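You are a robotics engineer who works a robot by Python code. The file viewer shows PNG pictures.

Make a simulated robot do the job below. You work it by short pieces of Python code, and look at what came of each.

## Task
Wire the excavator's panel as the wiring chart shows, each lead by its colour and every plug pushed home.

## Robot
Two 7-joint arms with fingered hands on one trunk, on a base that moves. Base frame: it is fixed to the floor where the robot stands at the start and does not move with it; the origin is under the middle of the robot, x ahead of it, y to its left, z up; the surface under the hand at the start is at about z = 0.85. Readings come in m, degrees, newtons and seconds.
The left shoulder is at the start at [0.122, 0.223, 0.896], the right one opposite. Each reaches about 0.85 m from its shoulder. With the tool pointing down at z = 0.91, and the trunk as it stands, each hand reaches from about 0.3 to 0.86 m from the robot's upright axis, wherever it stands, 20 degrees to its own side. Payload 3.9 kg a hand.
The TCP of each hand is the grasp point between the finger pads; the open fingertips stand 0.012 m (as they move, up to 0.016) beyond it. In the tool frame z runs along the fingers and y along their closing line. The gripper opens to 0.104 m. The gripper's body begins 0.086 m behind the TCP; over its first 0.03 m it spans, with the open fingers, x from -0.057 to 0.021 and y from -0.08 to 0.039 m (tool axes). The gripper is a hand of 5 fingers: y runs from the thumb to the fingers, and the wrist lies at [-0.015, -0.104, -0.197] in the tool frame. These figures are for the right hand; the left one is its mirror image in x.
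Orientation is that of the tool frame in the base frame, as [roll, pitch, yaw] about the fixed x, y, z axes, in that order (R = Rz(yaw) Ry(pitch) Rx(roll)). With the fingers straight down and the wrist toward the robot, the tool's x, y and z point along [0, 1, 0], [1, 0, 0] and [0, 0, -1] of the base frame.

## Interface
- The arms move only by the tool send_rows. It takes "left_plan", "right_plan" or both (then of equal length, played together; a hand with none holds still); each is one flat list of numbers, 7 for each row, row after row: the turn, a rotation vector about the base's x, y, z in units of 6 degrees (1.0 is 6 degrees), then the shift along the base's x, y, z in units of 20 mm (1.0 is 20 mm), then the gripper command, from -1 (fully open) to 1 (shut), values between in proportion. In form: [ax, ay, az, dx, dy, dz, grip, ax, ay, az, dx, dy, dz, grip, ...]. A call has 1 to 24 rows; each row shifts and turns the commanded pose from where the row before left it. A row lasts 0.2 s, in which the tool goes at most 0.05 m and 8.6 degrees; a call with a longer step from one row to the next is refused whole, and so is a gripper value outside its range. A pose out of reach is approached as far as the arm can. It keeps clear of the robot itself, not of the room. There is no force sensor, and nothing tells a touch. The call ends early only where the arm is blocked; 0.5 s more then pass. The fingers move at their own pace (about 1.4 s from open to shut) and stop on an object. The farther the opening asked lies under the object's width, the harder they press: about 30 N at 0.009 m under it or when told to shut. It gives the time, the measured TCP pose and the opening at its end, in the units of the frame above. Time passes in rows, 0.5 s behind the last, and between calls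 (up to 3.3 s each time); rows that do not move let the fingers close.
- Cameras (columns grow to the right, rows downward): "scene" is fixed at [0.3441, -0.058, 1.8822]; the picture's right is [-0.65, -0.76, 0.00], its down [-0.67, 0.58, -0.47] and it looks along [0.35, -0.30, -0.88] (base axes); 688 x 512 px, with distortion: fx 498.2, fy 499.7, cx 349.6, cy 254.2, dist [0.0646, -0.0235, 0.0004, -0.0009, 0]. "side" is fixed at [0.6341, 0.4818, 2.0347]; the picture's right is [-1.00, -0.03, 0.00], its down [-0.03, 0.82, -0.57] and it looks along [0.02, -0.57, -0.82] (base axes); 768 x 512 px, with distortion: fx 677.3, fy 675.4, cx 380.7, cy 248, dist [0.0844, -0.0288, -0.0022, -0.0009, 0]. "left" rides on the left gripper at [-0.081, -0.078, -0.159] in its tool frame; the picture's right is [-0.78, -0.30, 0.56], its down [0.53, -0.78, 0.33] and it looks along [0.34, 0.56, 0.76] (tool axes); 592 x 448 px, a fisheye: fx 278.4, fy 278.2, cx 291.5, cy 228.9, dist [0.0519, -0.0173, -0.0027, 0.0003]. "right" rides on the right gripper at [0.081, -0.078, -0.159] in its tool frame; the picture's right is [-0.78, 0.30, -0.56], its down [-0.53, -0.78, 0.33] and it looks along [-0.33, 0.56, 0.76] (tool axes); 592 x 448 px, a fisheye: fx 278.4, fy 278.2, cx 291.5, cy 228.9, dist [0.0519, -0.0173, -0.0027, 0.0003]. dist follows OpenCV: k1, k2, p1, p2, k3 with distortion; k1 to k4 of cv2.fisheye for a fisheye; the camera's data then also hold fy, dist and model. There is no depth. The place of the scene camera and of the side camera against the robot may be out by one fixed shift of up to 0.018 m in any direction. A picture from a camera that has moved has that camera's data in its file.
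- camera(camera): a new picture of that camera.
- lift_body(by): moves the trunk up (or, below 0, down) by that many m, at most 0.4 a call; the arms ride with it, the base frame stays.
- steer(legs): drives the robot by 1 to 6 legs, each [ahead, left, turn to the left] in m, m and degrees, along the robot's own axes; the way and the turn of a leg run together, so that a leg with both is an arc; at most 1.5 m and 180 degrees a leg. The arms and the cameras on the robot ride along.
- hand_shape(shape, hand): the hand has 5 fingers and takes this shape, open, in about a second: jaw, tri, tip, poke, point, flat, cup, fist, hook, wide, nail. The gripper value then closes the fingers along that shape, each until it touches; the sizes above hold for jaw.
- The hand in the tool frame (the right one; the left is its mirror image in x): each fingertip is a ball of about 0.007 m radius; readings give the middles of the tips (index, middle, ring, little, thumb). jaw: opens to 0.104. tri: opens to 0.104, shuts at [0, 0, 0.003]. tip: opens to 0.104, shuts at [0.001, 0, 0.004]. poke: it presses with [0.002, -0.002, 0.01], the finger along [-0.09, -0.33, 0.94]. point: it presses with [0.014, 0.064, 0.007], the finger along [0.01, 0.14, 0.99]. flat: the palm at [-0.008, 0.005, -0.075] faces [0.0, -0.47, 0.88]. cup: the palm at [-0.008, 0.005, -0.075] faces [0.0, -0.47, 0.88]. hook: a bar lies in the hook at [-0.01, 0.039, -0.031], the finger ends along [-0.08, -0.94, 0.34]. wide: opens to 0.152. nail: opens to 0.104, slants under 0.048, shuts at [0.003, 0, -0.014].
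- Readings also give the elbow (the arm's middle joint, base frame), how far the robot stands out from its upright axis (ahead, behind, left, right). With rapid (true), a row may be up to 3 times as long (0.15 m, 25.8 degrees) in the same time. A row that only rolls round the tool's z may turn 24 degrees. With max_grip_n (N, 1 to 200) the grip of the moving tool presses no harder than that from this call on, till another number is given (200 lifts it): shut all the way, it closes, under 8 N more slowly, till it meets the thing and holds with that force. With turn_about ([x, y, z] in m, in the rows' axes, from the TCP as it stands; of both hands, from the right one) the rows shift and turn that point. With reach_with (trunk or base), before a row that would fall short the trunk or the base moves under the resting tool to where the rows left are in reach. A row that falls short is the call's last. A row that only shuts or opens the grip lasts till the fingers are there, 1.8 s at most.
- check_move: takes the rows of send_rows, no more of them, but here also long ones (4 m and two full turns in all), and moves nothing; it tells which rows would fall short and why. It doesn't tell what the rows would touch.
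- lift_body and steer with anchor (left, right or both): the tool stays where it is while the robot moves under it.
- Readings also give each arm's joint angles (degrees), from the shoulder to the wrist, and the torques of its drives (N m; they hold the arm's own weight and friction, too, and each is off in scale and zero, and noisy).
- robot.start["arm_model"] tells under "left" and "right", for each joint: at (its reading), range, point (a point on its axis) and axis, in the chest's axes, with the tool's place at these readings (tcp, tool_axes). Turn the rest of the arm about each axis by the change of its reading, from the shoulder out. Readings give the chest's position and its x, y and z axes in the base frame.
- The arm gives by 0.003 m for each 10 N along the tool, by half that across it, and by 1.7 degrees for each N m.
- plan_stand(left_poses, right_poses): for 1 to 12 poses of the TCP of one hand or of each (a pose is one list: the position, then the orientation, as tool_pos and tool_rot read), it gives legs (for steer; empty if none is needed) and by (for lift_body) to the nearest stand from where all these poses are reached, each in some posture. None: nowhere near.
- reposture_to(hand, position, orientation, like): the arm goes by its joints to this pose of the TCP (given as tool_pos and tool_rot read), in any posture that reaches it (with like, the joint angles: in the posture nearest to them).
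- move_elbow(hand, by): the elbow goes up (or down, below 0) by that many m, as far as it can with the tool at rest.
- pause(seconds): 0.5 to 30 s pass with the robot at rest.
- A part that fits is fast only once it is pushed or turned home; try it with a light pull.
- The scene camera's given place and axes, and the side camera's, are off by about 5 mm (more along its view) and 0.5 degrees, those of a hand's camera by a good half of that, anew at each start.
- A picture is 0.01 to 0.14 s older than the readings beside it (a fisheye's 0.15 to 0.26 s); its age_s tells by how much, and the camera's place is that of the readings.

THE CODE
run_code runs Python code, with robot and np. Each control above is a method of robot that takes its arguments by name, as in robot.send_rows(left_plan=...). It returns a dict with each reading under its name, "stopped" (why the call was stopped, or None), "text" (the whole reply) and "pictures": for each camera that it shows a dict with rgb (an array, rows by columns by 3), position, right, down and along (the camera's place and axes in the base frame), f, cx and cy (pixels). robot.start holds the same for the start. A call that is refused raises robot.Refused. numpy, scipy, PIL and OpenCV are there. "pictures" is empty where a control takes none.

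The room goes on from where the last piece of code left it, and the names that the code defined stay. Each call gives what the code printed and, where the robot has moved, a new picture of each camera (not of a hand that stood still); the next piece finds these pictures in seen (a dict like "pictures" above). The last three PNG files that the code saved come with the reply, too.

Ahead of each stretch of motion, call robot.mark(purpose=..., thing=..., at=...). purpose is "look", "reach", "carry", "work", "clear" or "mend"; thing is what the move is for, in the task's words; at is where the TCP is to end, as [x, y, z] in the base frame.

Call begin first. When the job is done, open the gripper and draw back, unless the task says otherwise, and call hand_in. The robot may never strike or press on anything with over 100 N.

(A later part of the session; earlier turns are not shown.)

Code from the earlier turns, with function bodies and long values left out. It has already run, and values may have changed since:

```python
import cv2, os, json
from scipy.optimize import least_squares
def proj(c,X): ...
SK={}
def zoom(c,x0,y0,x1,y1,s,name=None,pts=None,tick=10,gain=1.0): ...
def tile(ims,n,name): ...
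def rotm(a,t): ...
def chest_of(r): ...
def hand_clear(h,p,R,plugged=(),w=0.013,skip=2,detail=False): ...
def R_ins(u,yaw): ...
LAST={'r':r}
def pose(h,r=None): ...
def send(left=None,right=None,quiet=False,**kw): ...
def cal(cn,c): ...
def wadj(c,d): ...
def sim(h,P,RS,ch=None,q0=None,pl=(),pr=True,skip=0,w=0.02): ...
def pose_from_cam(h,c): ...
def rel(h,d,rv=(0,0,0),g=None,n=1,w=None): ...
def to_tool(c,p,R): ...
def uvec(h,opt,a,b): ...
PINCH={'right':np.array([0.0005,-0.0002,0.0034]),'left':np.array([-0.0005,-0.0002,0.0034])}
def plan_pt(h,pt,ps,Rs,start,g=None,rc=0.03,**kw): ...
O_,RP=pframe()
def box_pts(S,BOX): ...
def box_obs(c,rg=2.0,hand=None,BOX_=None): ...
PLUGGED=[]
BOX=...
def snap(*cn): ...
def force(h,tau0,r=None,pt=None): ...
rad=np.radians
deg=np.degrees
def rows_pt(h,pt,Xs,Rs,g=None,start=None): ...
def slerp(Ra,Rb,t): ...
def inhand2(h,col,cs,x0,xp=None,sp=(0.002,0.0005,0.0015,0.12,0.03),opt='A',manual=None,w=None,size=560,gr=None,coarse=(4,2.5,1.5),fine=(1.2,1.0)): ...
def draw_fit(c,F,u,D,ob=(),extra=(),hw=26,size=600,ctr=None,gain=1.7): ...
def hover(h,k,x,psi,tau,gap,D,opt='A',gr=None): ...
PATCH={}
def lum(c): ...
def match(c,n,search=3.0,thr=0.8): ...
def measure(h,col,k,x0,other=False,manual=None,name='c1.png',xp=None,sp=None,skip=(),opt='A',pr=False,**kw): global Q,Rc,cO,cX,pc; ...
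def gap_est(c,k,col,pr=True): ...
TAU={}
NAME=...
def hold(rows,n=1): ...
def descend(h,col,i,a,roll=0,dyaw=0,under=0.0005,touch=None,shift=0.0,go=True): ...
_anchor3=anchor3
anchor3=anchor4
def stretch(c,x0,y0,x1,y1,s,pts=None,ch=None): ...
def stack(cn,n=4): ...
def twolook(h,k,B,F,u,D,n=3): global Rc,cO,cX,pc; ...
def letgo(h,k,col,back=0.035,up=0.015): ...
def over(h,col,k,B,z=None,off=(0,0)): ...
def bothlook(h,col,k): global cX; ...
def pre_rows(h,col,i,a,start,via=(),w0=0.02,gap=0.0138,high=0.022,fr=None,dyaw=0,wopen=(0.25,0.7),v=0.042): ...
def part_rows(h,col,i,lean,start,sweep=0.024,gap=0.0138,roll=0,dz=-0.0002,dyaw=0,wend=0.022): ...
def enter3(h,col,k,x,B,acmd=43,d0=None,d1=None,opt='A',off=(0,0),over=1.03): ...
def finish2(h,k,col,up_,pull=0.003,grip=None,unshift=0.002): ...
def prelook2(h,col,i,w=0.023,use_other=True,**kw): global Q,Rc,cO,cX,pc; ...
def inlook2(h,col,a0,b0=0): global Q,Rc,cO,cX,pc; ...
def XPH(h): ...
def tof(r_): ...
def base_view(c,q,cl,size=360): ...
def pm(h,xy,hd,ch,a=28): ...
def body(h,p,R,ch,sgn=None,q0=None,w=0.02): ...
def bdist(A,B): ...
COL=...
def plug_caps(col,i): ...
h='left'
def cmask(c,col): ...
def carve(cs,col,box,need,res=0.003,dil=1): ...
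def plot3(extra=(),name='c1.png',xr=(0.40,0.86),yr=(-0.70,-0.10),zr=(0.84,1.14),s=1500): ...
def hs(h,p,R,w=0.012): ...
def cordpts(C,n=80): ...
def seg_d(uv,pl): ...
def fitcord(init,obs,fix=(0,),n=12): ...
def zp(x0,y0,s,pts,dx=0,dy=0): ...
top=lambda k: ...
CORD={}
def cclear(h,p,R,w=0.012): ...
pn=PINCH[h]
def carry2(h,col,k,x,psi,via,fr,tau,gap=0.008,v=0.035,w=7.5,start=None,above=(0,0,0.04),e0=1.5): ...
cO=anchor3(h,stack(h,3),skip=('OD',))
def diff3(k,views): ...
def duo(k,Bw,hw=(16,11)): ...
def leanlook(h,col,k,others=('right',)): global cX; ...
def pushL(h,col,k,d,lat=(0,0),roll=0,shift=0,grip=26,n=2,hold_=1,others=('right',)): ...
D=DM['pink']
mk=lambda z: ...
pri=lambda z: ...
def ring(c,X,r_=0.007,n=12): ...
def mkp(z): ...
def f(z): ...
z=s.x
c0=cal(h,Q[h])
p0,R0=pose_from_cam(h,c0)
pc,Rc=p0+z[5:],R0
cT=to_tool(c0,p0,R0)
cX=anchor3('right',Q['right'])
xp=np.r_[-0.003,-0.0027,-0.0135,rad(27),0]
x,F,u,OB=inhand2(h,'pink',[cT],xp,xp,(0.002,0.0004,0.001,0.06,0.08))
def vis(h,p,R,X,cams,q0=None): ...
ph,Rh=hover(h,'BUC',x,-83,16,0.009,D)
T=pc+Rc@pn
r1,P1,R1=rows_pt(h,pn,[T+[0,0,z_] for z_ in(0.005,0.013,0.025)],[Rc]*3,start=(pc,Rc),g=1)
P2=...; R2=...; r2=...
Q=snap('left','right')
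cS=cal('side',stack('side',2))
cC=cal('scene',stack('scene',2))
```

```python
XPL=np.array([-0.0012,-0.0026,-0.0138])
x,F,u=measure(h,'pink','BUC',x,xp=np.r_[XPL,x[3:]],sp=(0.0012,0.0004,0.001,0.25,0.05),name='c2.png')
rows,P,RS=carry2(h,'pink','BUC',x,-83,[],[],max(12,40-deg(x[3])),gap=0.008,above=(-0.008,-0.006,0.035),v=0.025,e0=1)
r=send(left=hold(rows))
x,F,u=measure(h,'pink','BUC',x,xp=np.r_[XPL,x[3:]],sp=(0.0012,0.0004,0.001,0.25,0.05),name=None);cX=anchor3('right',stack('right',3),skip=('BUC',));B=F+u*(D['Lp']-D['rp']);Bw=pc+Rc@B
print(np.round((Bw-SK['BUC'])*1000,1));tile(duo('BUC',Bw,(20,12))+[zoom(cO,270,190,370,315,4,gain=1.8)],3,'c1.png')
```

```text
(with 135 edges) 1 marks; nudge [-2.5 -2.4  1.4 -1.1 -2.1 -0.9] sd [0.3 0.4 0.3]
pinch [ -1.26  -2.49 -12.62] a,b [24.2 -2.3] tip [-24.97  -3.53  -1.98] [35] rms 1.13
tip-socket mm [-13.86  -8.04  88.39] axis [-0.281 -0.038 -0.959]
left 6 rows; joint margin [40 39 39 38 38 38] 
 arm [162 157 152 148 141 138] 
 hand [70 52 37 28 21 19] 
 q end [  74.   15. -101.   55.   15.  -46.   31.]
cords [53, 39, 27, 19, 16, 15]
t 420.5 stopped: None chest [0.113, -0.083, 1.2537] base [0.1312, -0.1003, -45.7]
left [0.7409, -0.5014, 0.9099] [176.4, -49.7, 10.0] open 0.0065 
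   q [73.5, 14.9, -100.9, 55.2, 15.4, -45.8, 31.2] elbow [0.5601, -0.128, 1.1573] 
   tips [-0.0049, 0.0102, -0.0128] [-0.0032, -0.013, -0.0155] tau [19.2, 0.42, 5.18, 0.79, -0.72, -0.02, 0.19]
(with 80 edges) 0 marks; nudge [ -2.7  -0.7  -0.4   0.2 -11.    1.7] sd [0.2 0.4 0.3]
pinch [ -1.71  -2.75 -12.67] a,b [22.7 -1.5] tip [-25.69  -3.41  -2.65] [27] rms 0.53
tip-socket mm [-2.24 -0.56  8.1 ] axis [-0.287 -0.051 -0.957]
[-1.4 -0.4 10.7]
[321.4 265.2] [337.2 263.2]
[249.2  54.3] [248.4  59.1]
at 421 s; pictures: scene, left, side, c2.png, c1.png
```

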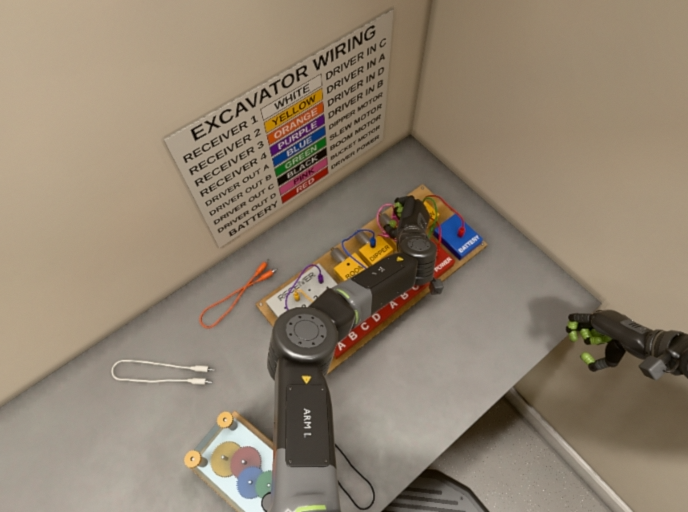

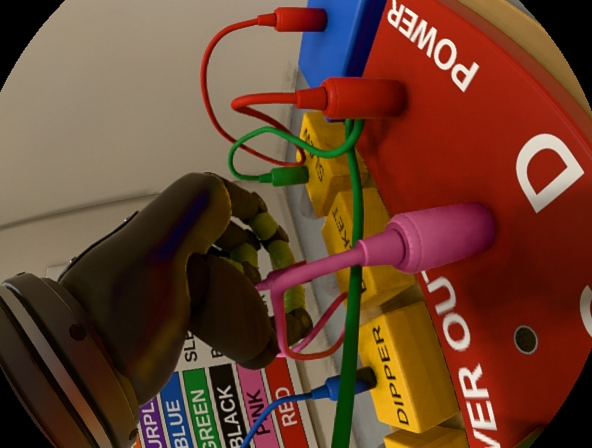

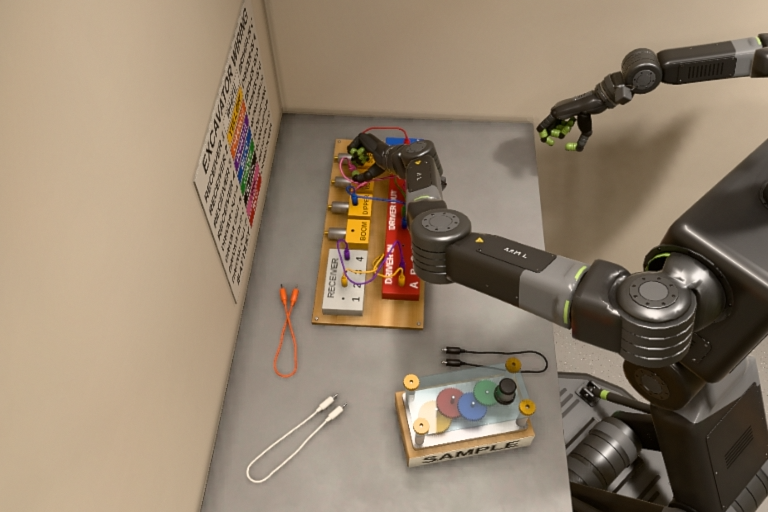

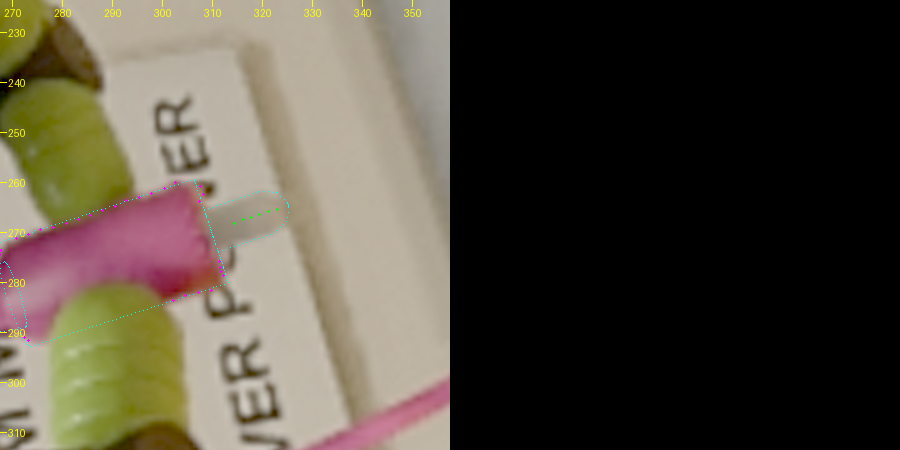

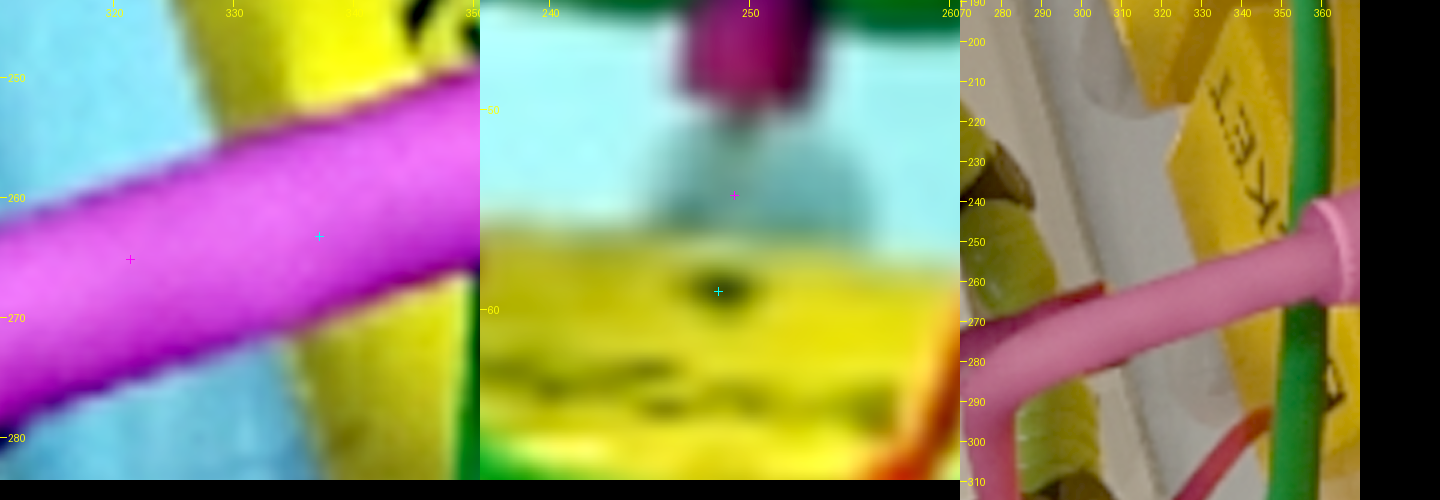

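```python
print(list(PATCH))
for s_ in(6,10,14):
    c=_anchor3(h,Q[h],s_,('BUC',),(0.002,0.003));print(s_,list(c['obs']),np.round(c['nudge']*1000,1),np.round(c['sd']*1000,1))
```

```text
['sR1', 'lR1', 'tR1', 'sR2', 'lR2', 'tR2', 'sR3', 'lR3', 'tR3', 'sR4', 'lR4', 'tR4', 'sIA', 'lIA', 'tIA', 'sIB', 'lIB', 'tIB', 'sIC', 'lIC', 'tIC', 'sID', 'lID', 'tID', 'sOA', 'lOA', 'tOA', 'sOB', 'lOB', 'tOB', 'sOC', 'lOC', 'tOC', 'sOD', 'lOD', 'tOD', 'sPW', 'l0PW', 'l1PW', 'sBAT', 'l0BAT', 'l1BAT', 'sBOOM', 'l0BOOM', 'l1BOOM', 'sDIP', 'l0DIP', 'l1DIP', 'sBUC', 'l0BUC', 'l1BUC', 'sSLEW', 'l0SLEW', 'l1SLEW']
6 [] [0. 0. 0. 0. 0. 0.] [1000. 1000. 1000. 1000. 1000. 1000.]
10 [] [0. 0. 0. 0. 0. 0.] [1000. 1000. 1000. 1000. 1000. 1000.]
14 [] [0. 0. 0. 0. 0. 0.] [1000. 1000. 1000. 1000. 1000. 1000.]
at 421 s; pictures: none, as the robot has not moved
```

```python
print([k for k in cO if k not in('rgb',)])
def down(c,s):
    d={k:v for k,v in c.items() if not k.startswith('_')};H,W=c['rgb'].shape[:2];d['rgb']=cv2.resize(c['rgb'][:H//s*s,:W//s*s],(W//s,H//s),interpolation=cv2.INTER_AREA)
    for k in('f','fx','fy'):
        if k in d: d[k]=c[k]/s
    d['cx']=(c['cx']+.5)/s-.5;d['cy']=(c['cy']+.5)/s-.5;d['_l']=lum(d);return d
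c=cal(h,Q[h]);X=SK['OC'];print(proj(c,X),(proj(down(c,3),X)+.5)*3-.5)
for s_ in(2,3,4):
    cd=down(c,s_);print(s_,{n:np.round((o[0]+.5)*s_-.5-proj(c,PATCH[n][0])[0],1).tolist() for n in PATCH for o in [match(cd,n,4.5)] if o})
```

```text
['position', 'right', 'down', 'along', 'f', 'cx', 'cy', 'fy', 'dist', 'model', 'age_s', '_l', '_g', 'nudge', 'obs', 'eobs', 'sd']
[[529.0035 339.4759]] [[529.0035 339.4759]]
2 {'sDIP': [1.8, -0.2], 'sSLEW': [0.8, 5.5]}
3 {'sDIP': [-1.9, -5.5], 'sBUC': [-4.7, -10.3], 'sSLEW': [0.9, 5.5]}
4 {'tOC': [-2.7, -1.2], 'sDIP': [0.3, 5.3], 'l0DIP': [16.4, -9.8], 'sBUC': [-4.4, -10.4], 'sSLEW': [16.8, 5.9]}
at 421 s; pictures: none, as the robot has not moved
```

```python
Rn=rotm(np.array([0,0,1.]),rad(-8))@Rc;b0=pc+Rc@B
rows,P,RS=rows_pt(h,B,[b0+[0,0,-0.001],b0+[0,0.0005,-0.002]],list(slerp(Rc,Rn,[.6,1])),start=(pc,Rc));print([cclear(h,p,R) for p,R in zip(P,RS)])
robot.mark(purpose='carry',thing='second pink plug to the bucket motor',at=list(map(float,P[-1])))
r=send(left=hold(rows));Q={h:stack(h,3)};c0=cal(h,Q[h]);cX=anchor3('right',stack('right',3),skip=('BUC',))
tile([zoom(c0,280,220,370,310,7,gain=1.6,pts=list(proj(c0,[SK['BUC']]))),zoom(cX,236,36,266,66,21,gain=1.0,pts=list(proj(cX,[SK['BUC']])))],2,'c1.png')
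```

```text
[{'green': 19, 'blue': 14}, {'green': 21, 'blue': 6}]
t 421.5 stopped: None chest [0.113, -0.0829, 1.2537] base [0.1312, -0.1003, -45.7]
left [0.7406, -0.5035, 0.9087] [176.6, -49.8, 1.8] open 0.0065 
   q [73.7, 18.3, -101.6, 58.0, 14.8, -38.0, 28.0] elbow [0.5702, -0.1119, 1.1599] 
   tips [-0.0049, 0.0102, -0.0128] [-0.0032, -0.013, -0.0155] tau [19.64, 0.41, 5.22, 0.76, -0.42, -0.09, 0.13]
at 421 s; pictures: scene, left, side, c1.png
```

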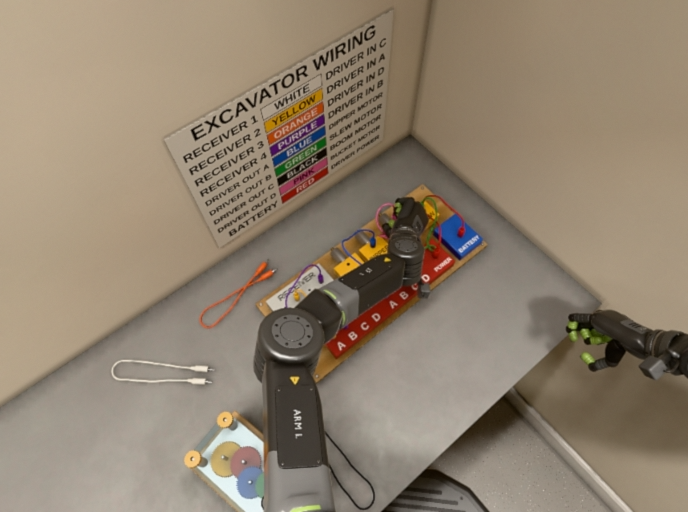

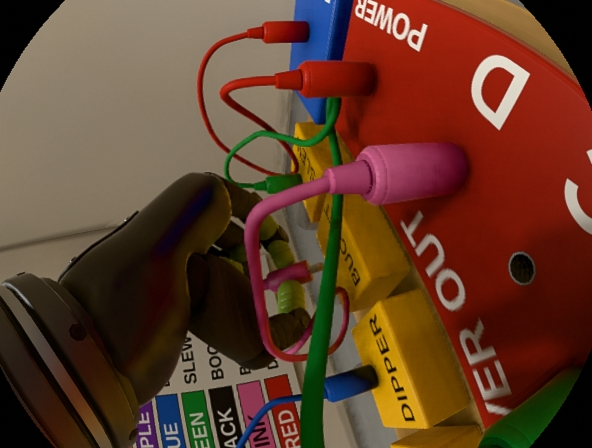

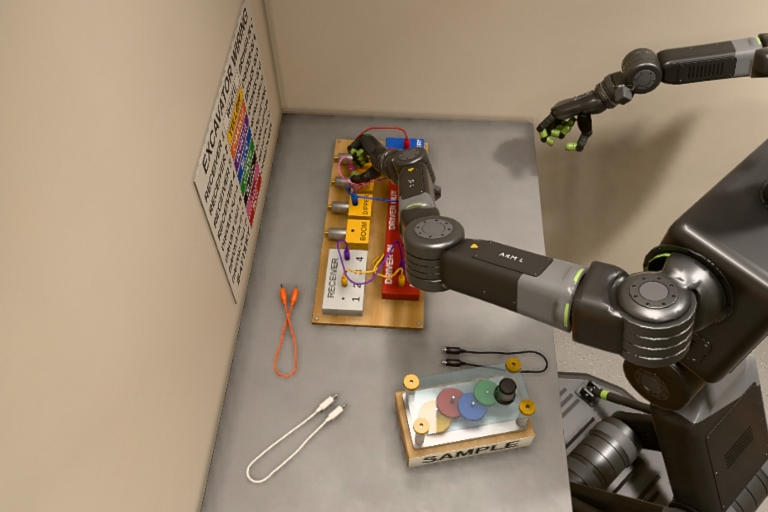

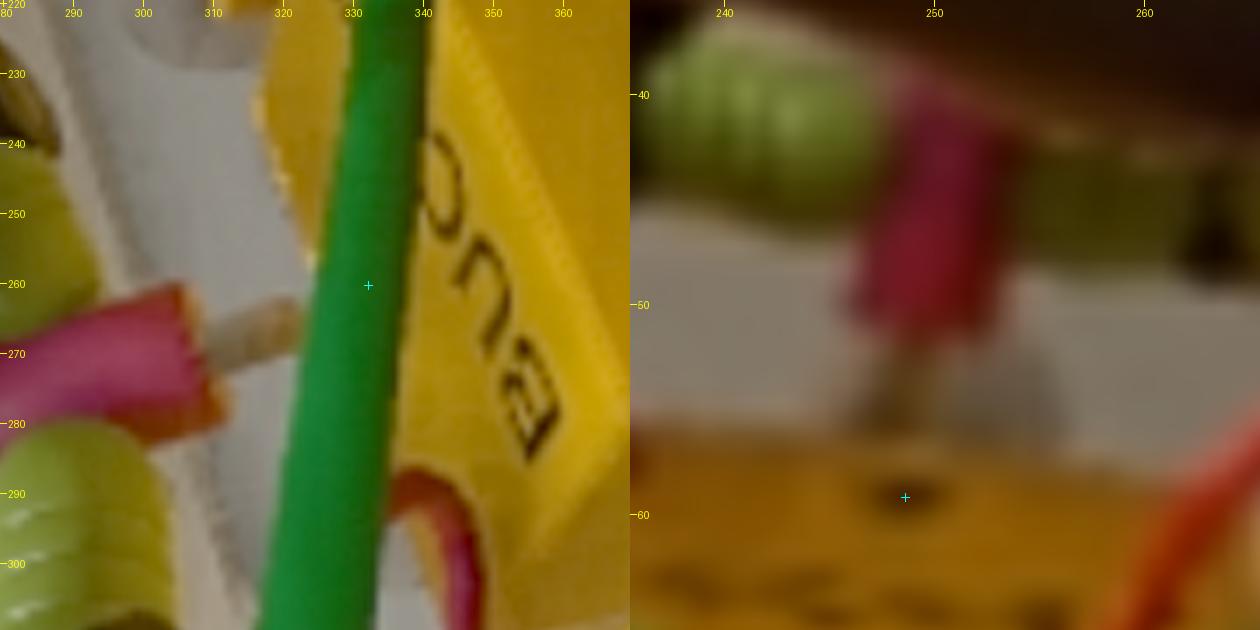

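```python
def sockblob(c,k,uv0,r_=22):
    """centre of a near socket: centroid of the not-block-coloured disc"""
    x,y=map(int,uv0);a=c['rgb'][y-r_:y+r_+1,x-r_:x+r_+1].astype(float);ch=a/(a.sum(2,keepdims=True)+10);bg=np.median(np.r_[ch[0],ch[-1],ch[:,0],ch[:,-1]],0)
    w=np.linalg.norm(ch-bg,axis=2);w=np.clip(w/np.percentile(w,95)*1.6-0.3,0,1);n,lab=cv2.connectedComponents((w>0.05).astype(np.uint8));w*=lab==lab[r_,r_];Y,X=np.mgrid[y-r_:y+r_+1,x-r_:x+r_+1]
    return np.array([(w*X).sum(),(w*Y).sum()])/w.sum()
def anchor5(cn,c,man=(),skip=(),d0=(-0.002,-0.0008,0.0005),sig=(0.002,0.003),edges=True,pr=True):
    c_in=cal(cn,c);d0=np.r_[d0,0,0,0];sp=np.r_[[sig[0]]*3,[sig[1]]*3];d=d0.copy();obs={};ob=[]
    def f(d):
        c=wadj(c_in,d);r=[(d-d0)/sp]+[(proj(c,X)[0]-uv)/sd for X,uv,sd in man]
        if len(ob): r.append(((proj(c,Xe)-uve)*nn).sum(1)/1.0)
        if obs: r.append(np.einsum('nij,nj->ni',np.array([o[1] for o in obs.values()]),proj(c,[PATCH[n][0] for n in obs])-np.array([o[0] for o in obs.values()])).ravel())
        return np.concatenate(r)
    if len(man): d=least_squares(f,d,x_scale=0.001).x
    for rg in(4,2.5,1.5):
        c=wadj(c_in,d);c['_l']=lum(c_in);obs={}
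        for n in PATCH:
            if n[0]=='s' and(n[1:] in PLUGGED or n[1:] in skip): continue
            o=match(c,n,rg+0.5)
            if o: obs[n]=o
        if edges:
            ob=box_obs(c,rg,[(cn,)+pose_from_cam(cn,c)]);c_in['_g']=c['_g']
            if len(ob): Xe=box_pts([o[0] for o in ob],BOX)[0]@RP.T+O_;uve=np.array([o[1] for o in ob]);nn=np.array([o[2] for o in ob])
        s=least_squares(f,d,x_scale=0.001,loss='cauchy',f_scale=2);d=s.x
    c=wadj(c_in,d);c['nudge']=d;c['obs']={n:o[0] for n,o in obs.items()};c['eobs']=ob;c['sd']=np.sqrt(np.diag(np.linalg.inv(s.jac.T@s.jac)))
    if pr: print(len(ob),'edges',list(obs),'nudge',np.round(d*1000,1),'sd',np.round(c['sd']*1000,1),'manual res',[np.round(proj(c,X)[0]-uv,1).tolist() for X,uv,sd in man])
    return c
uvC=sockblob(c0,'OC',(522,268));print(uvC,proj(c0,SK['OC']))
cO=anchor5(h,Q[h],[(SK['OC'],uvC,0.6)],skip=('BUC',));pc,Rc=pose_from_cam(h,cO)
cT=to_tool(cO,pc,Rc);x,F,u,OB=inhand2(h,'pink',[cT],x,np.r_[XPL,x[3:]],(0.0012,0.0004,0.001,0.1,0.05));B=F+u*(D['Lp']-D['rp']);Bw=pc+Rc@B
print('ball',np.round((Bw-SK['BUC'])*1000,1),proj(cX,Bw),proj(cX,pc+Rc@F))
ims=[draw_fit(cT,F,u,D,OB[0],[Rc.T@(SK['BUC']-pc)],hw=28,size=480,gain=1.8),draw_fit(cX,pc+Rc@F,Rc@u,D,extra=[SK['BUC']],hw=22,size=480,gain=1.5)]
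tile(ims,2,'c1.png');tile([base_view(cO,k,COL[k],400) for k in('OD','PW','DIP')],3,'c2.png')
```

```text
[521.4329 267.6401] [[527.5132 263.1448]]
75 edges [] nudge [-2.5  0.3  0.  -2.6 -0.9  0.8] sd [0.2 0.2 0.3 1.5 2.  1.6] manual res [[-1.0, 0.4]]
pinch [ -1.47  -2.5  -12.77] a,b [22.7 -2.5] tip [-25.42  -3.62  -2.73] [37] rms 0.63
ball [-0.5  1.3  7.7] [[248.3859  55.6062]] [[248.913  51.832]]
at 421 s; pictures: c1.png, c2.png
```

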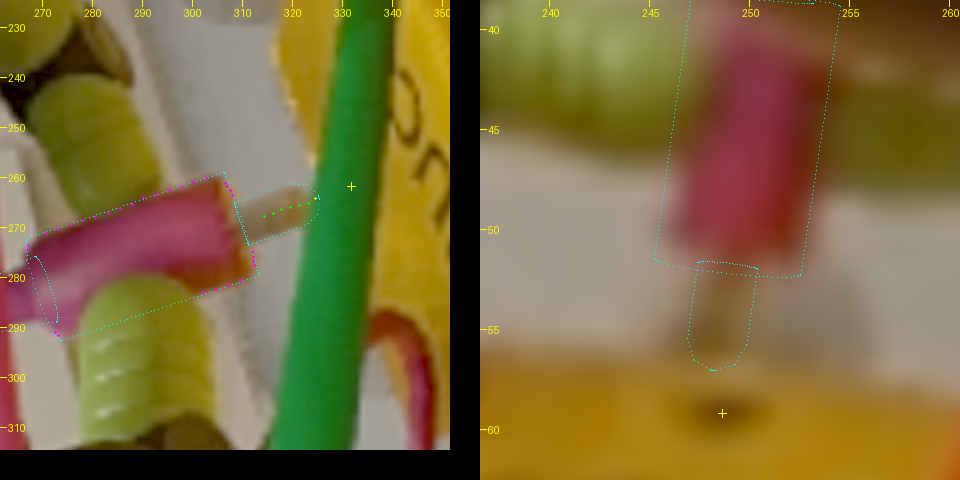

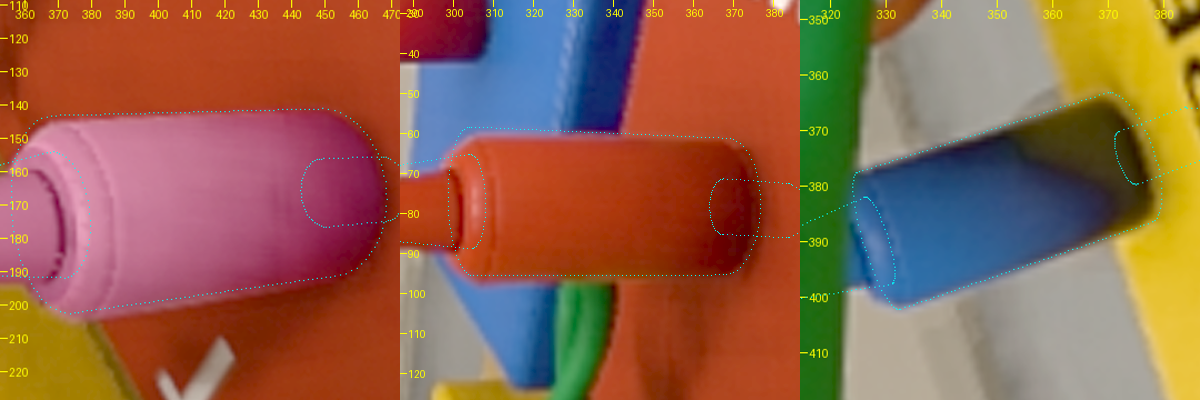

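```python
enter3(h,'pink','BUC',x,B,acmd=42,over=1.08)
def near_look(h,col,k,marks=(),others=('right',),n=2):
    global Q,cO,cX,pc,Rc
    Q={h:stack(h,n)};c0=wadj(cal(h,Q[h]),cO['nudge']);man=[(SK[m],sockblob(c0,m,proj(c0,SK[m])[0]),0.6) for m in marks]
    cO=anchor5(h,Q[h],man,skip=(k,)+tuple(marks));pc,Rc=pose_from_cam(h,cO);e=pc+Rc@XPL-SK[k];print('pinch-socket',np.round(e*1000,1));g=gap_est(cO,k,col)
    m=np.round(proj(cO,SK[k]+[0,0,0.015])[0]).astype(int);ims=[stretch(cO,m[0]-38,m[1]-22,m[0]+38,m[1]+22,10,pts=list(proj(cO,[SK[k]+[0,0,z] for z in(0,.005,.01,.02,.03)])))]
    for o in others:
        cX=anchor3(o,stack(o,3),3.5,skip=(k,));m=np.round(proj(cX,SK[k]+[0,0,0.012])[0]).astype(int);w_=14 if o=='right' else 11
        ims.append(stretch(cX,m[0]-w_,m[1]-w_,m[0]+w_,m[1]+w_,220//w_,pts=list(proj(cX,[SK[k]+[0,0,z] for z in(0,.005,.01,.02,.03)]))))
    tile(ims,len(ims),'c1.png');return g,e
near_look(h,'pink','BUC',('OC',))
```

```text
force [ 3.1 -2.4  3.3] opening 0.0066
74 edges ['lOD'] nudge [-1.3 -0.4 -0.4 -2.2 -0.3 -1.1] sd [0.1 0.2 0.2 1.3 1.5 1.5] manual res [[0.4, -0.2]]
pinch-socket [-0.2 -0.1 22.5]
edges at [(np.float64(6.1), 49), (np.float64(-4.3), 38), (np.float64(2.3), 36)]
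at 423 s; pictures: scene, left, side, c1.png
```

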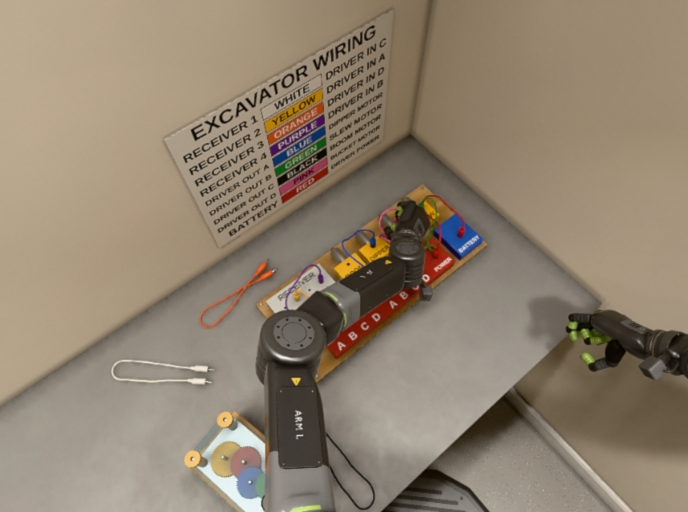

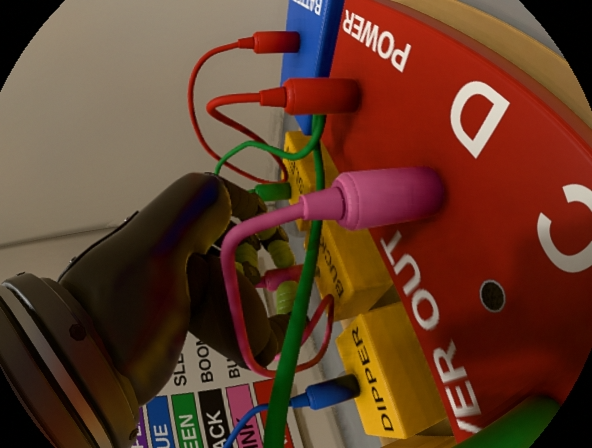

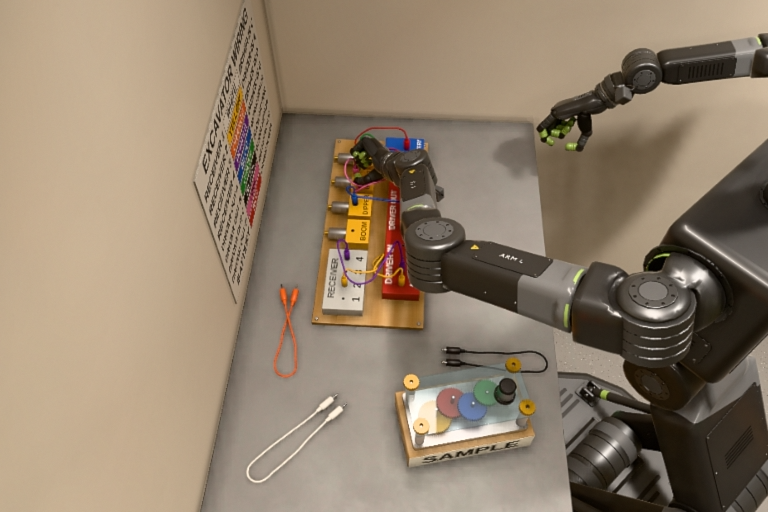

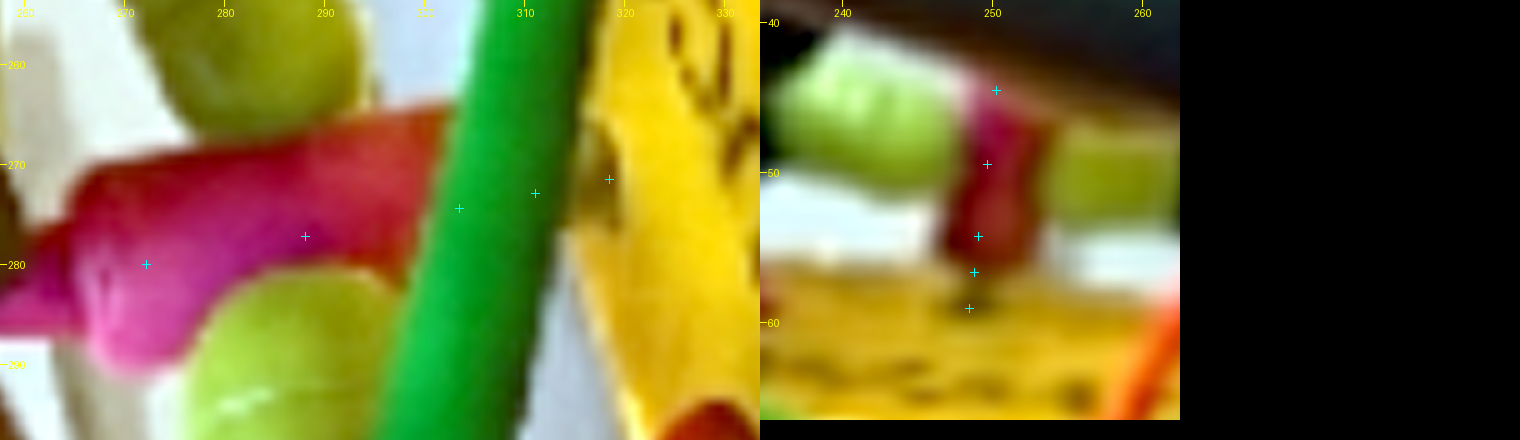

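```python
def pushonly(h,col,k,d,lat=(0,0),roll=0,shift=0,grip=26,n=2,hold_=1):
    p_,R_=pose(h);Y=R_[:,1]*[1,1,0];Y/=np.linalg.norm(Y);ax=np.cross(Y,[0,0,1.]);X=p_+R_@PINCH[h];f=np.arange(1,n+1)/n;l=np.minimum(1,f*(1.6 if n<4 else 3))
    rows,P,RS=rows_pt(h,PINCH[h],[X+np.r_[lat,0]*l_+(np.array([0,0,-d])-Y*shift)*f_ for f_,l_ in zip(f,l)],[rotm(ax,rad(roll)*f_)@R_ for f_ in f],start=(p_,R_))
    robot.mark(purpose='work',thing='%s plug: push home in %s'%(col,NAME[k]),at=list(map(float,P[-1])))
    r=send(**{h:hold(rows,hold_)},max_grip_n=grip,quiet=True);print('force',force(h,TAU[h])[0],'opening',r[h+'_opening'],'tips',r[h+'_fingertips'][0],r[h+'_fingertips'][4],r['stopped'],'moved',np.round((pose(h)[0]+pose(h)[1]@PINCH[h]-X)*1000,1))
TAU[h]=np.array(LAST['r'][h+'_joint torques'])
pushonly(h,'pink','BUC',0.019,(-0.0013,0.0006),roll=2.0,shift=0.002,grip=28,n=6,hold_=2)
near_look(h,'pink','BUC',('OC',))
```

```text
force [-1.7  3.4 18.3] opening 0.0061 tips [-0.0028, 0.01, -0.0122] [0.0015, -0.0116, -0.0158] None moved [-0.   0.2 -8.5]
60 edges ['lOD'] nudge [-0.5 -1.8  0.9 -0.2 -0.8 -2.2] sd [0.2 0.2 0.2 1.3 1.5 2. ] manual res [[0.4, -0.1]]
pinch-socket [-1.7  1.5 13.4]
edges at [(np.float64(5.6), 85), (np.float64(2.2), 61), (np.float64(3.8), 28)]
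at 427 s; pictures: scene, left, side, c1.png
```

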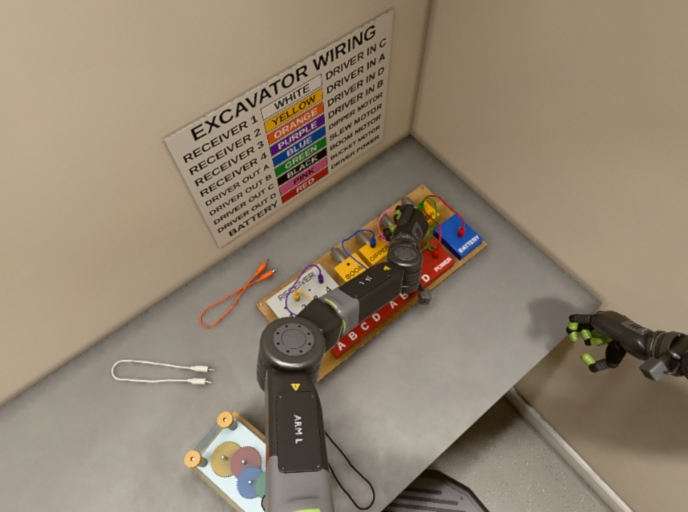

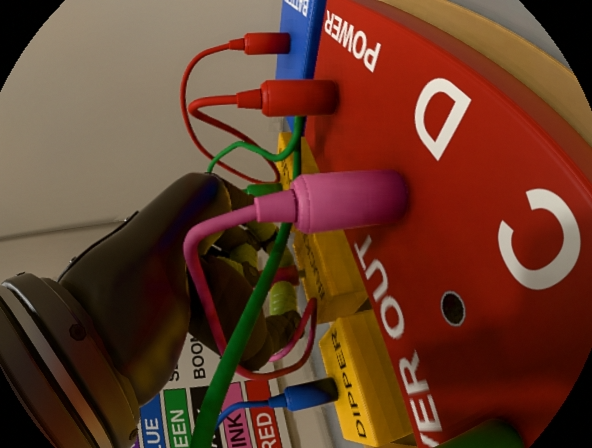

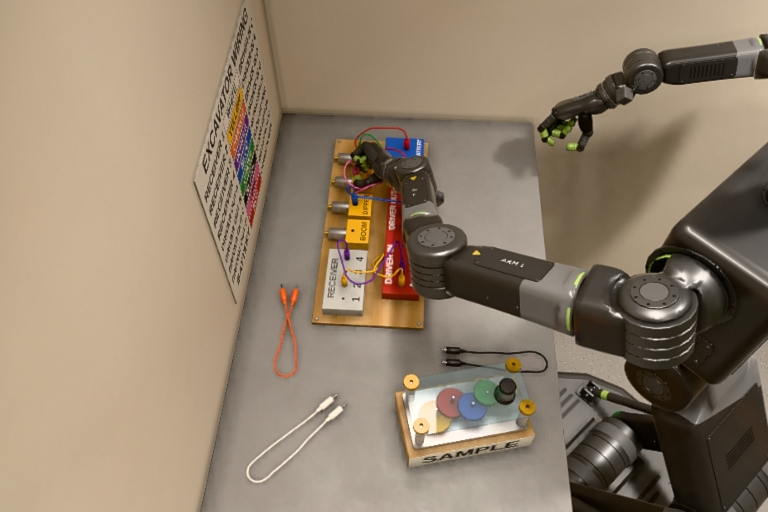

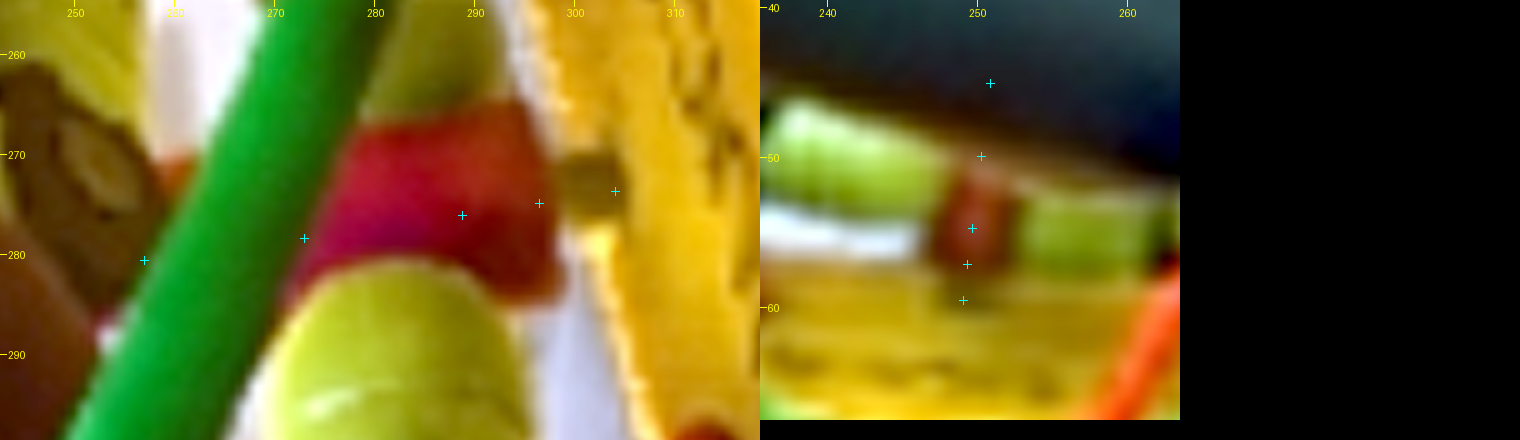

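```python
robot.mark(purpose='work',thing='pink plug: push home in the bucket motor',at=list(map(float,pose(h)[0]+[-0.003,0,-0.003])))
p_=pose(h)[0];r=send(left=hold(rel(h,[-0.0032,0.0,-0.0005],n=2),2),max_grip_n=30,quiet=True);print('force',force(h,TAU[h])[0],np.round((pose(h)[0]-p_)*1000,1),r['left_fingertips'][0],r['left_fingertips'][4])
near_look(h,'pink','BUC',('OC',))
```

```text
force [-0.1  3.9 13.1] [-3.1  1.5 -2.5] [-0.0028, 0.01, -0.0122] [0.0015, -0.0116, -0.0158]
56 edges ['lOD', 'l0PW'] nudge [-2.2 -0.5  1.2  0.9  0.3 -7.3] sd [0.2 0.2 0.2 1.3 1.4 2.4] manual res [[1.4, 0.1]]
pinch-socket [-3.5  1.8  9.4]
edges at [(np.float64(1.2), 84), (np.float64(-0.2), 32), (np.float64(5.4), 19)]
at 428 s; pictures: scene, left, side, c1.png
```

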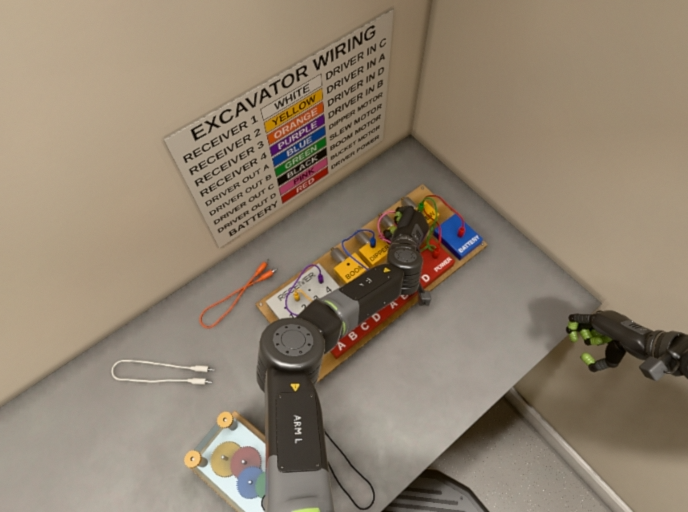

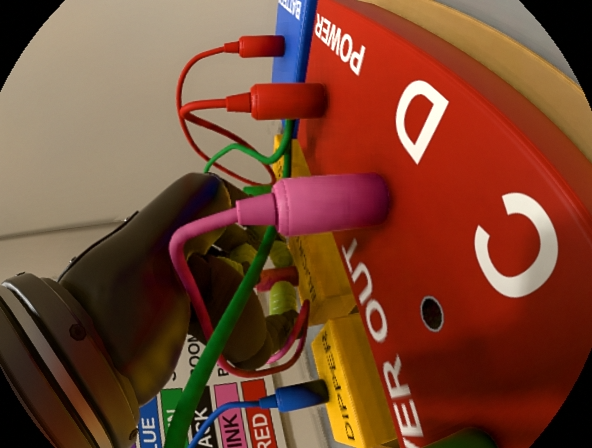

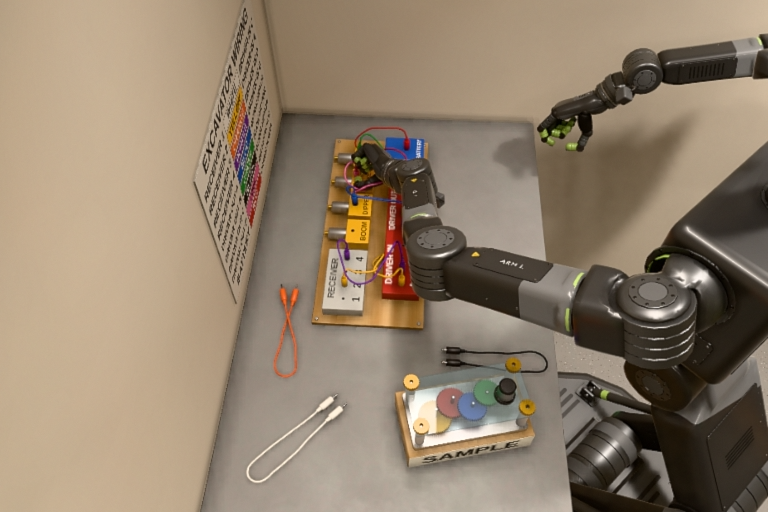

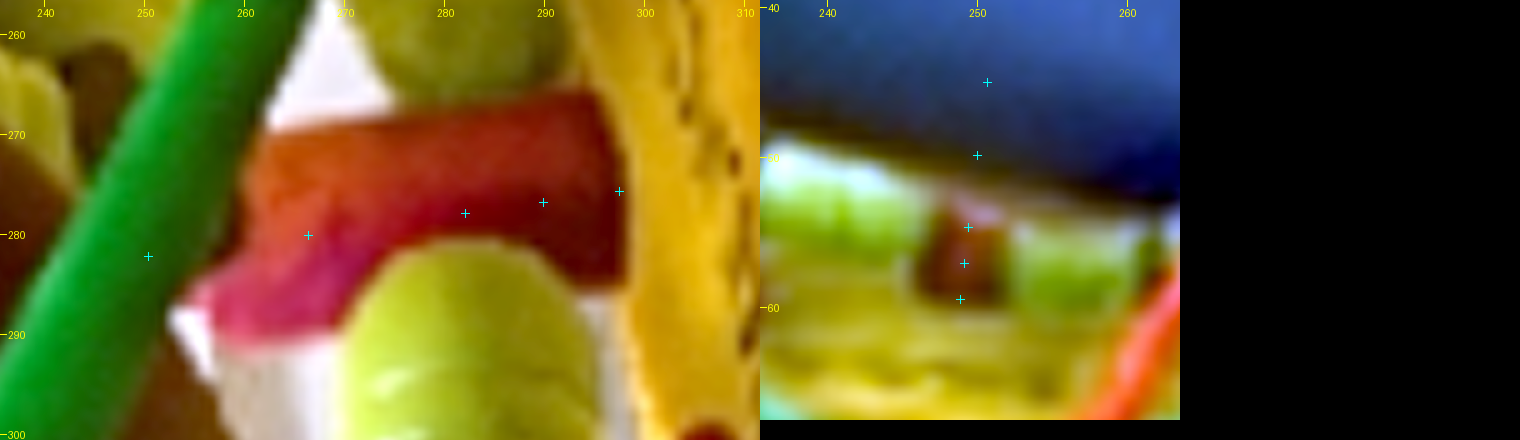

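```python
PLUGGED.append('BUC')
def pullonly(h,k,up_,pull=0.003,grip=11,lat=(0,0),unshift=0.002):
    p_,R_=pose(h);Y=R_[:,1]*[1,1,0];Y/=np.linalg.norm(Y)
    robot.mark(purpose='work',thing='plug in %s: light pull'%NAME[k],at=list(map(float,p_+[0,0,0.005])))
    r=send(**{h:rel(h,Y*unshift+[lat[0],lat[1],up_+pull],n=3,w=[.45,.35,.2])},quiet=True,max_grip_n=grip);print('pull',force(h,TAU[h])[0],np.round((pose(h)[0]-p_)*1000,1))
pullonly(h,'BUC',0.009,lat=(0.002,0))
near_look(h,'pink','BUC',('OC',));cS=cal('side',stack('side',3));cC=cal('scene',stack('scene',3))
tile([zoom(cS,335,130,425,220,8,gain=1.4),zoom(cC,350,185,440,275,8,gain=1.4)],2,'c3.png');zoom(cX,150,0,330,100,6,gain=1.4).save('c2.png')
```

```text
pull [-2.8  3.6  1.2] [ 0.4 -2.   4.4]
61 edges ['lOD'] nudge [-1.5  0.5 -1.2  4.2 -0.1 -3.5] sd [0.2 0.2 0.2 1.5 1.4 2.3] manual res [[0.4, 0.0]]
pinch-socket [-2.7  0.3 13. ]
edges at [(np.float64(1.5), 81), (np.float64(-3.5), 37), (np.float64(0.2), 31)]
at 429 s; pictures: scene, left, side, c1.png, c3.png, c2.png
```

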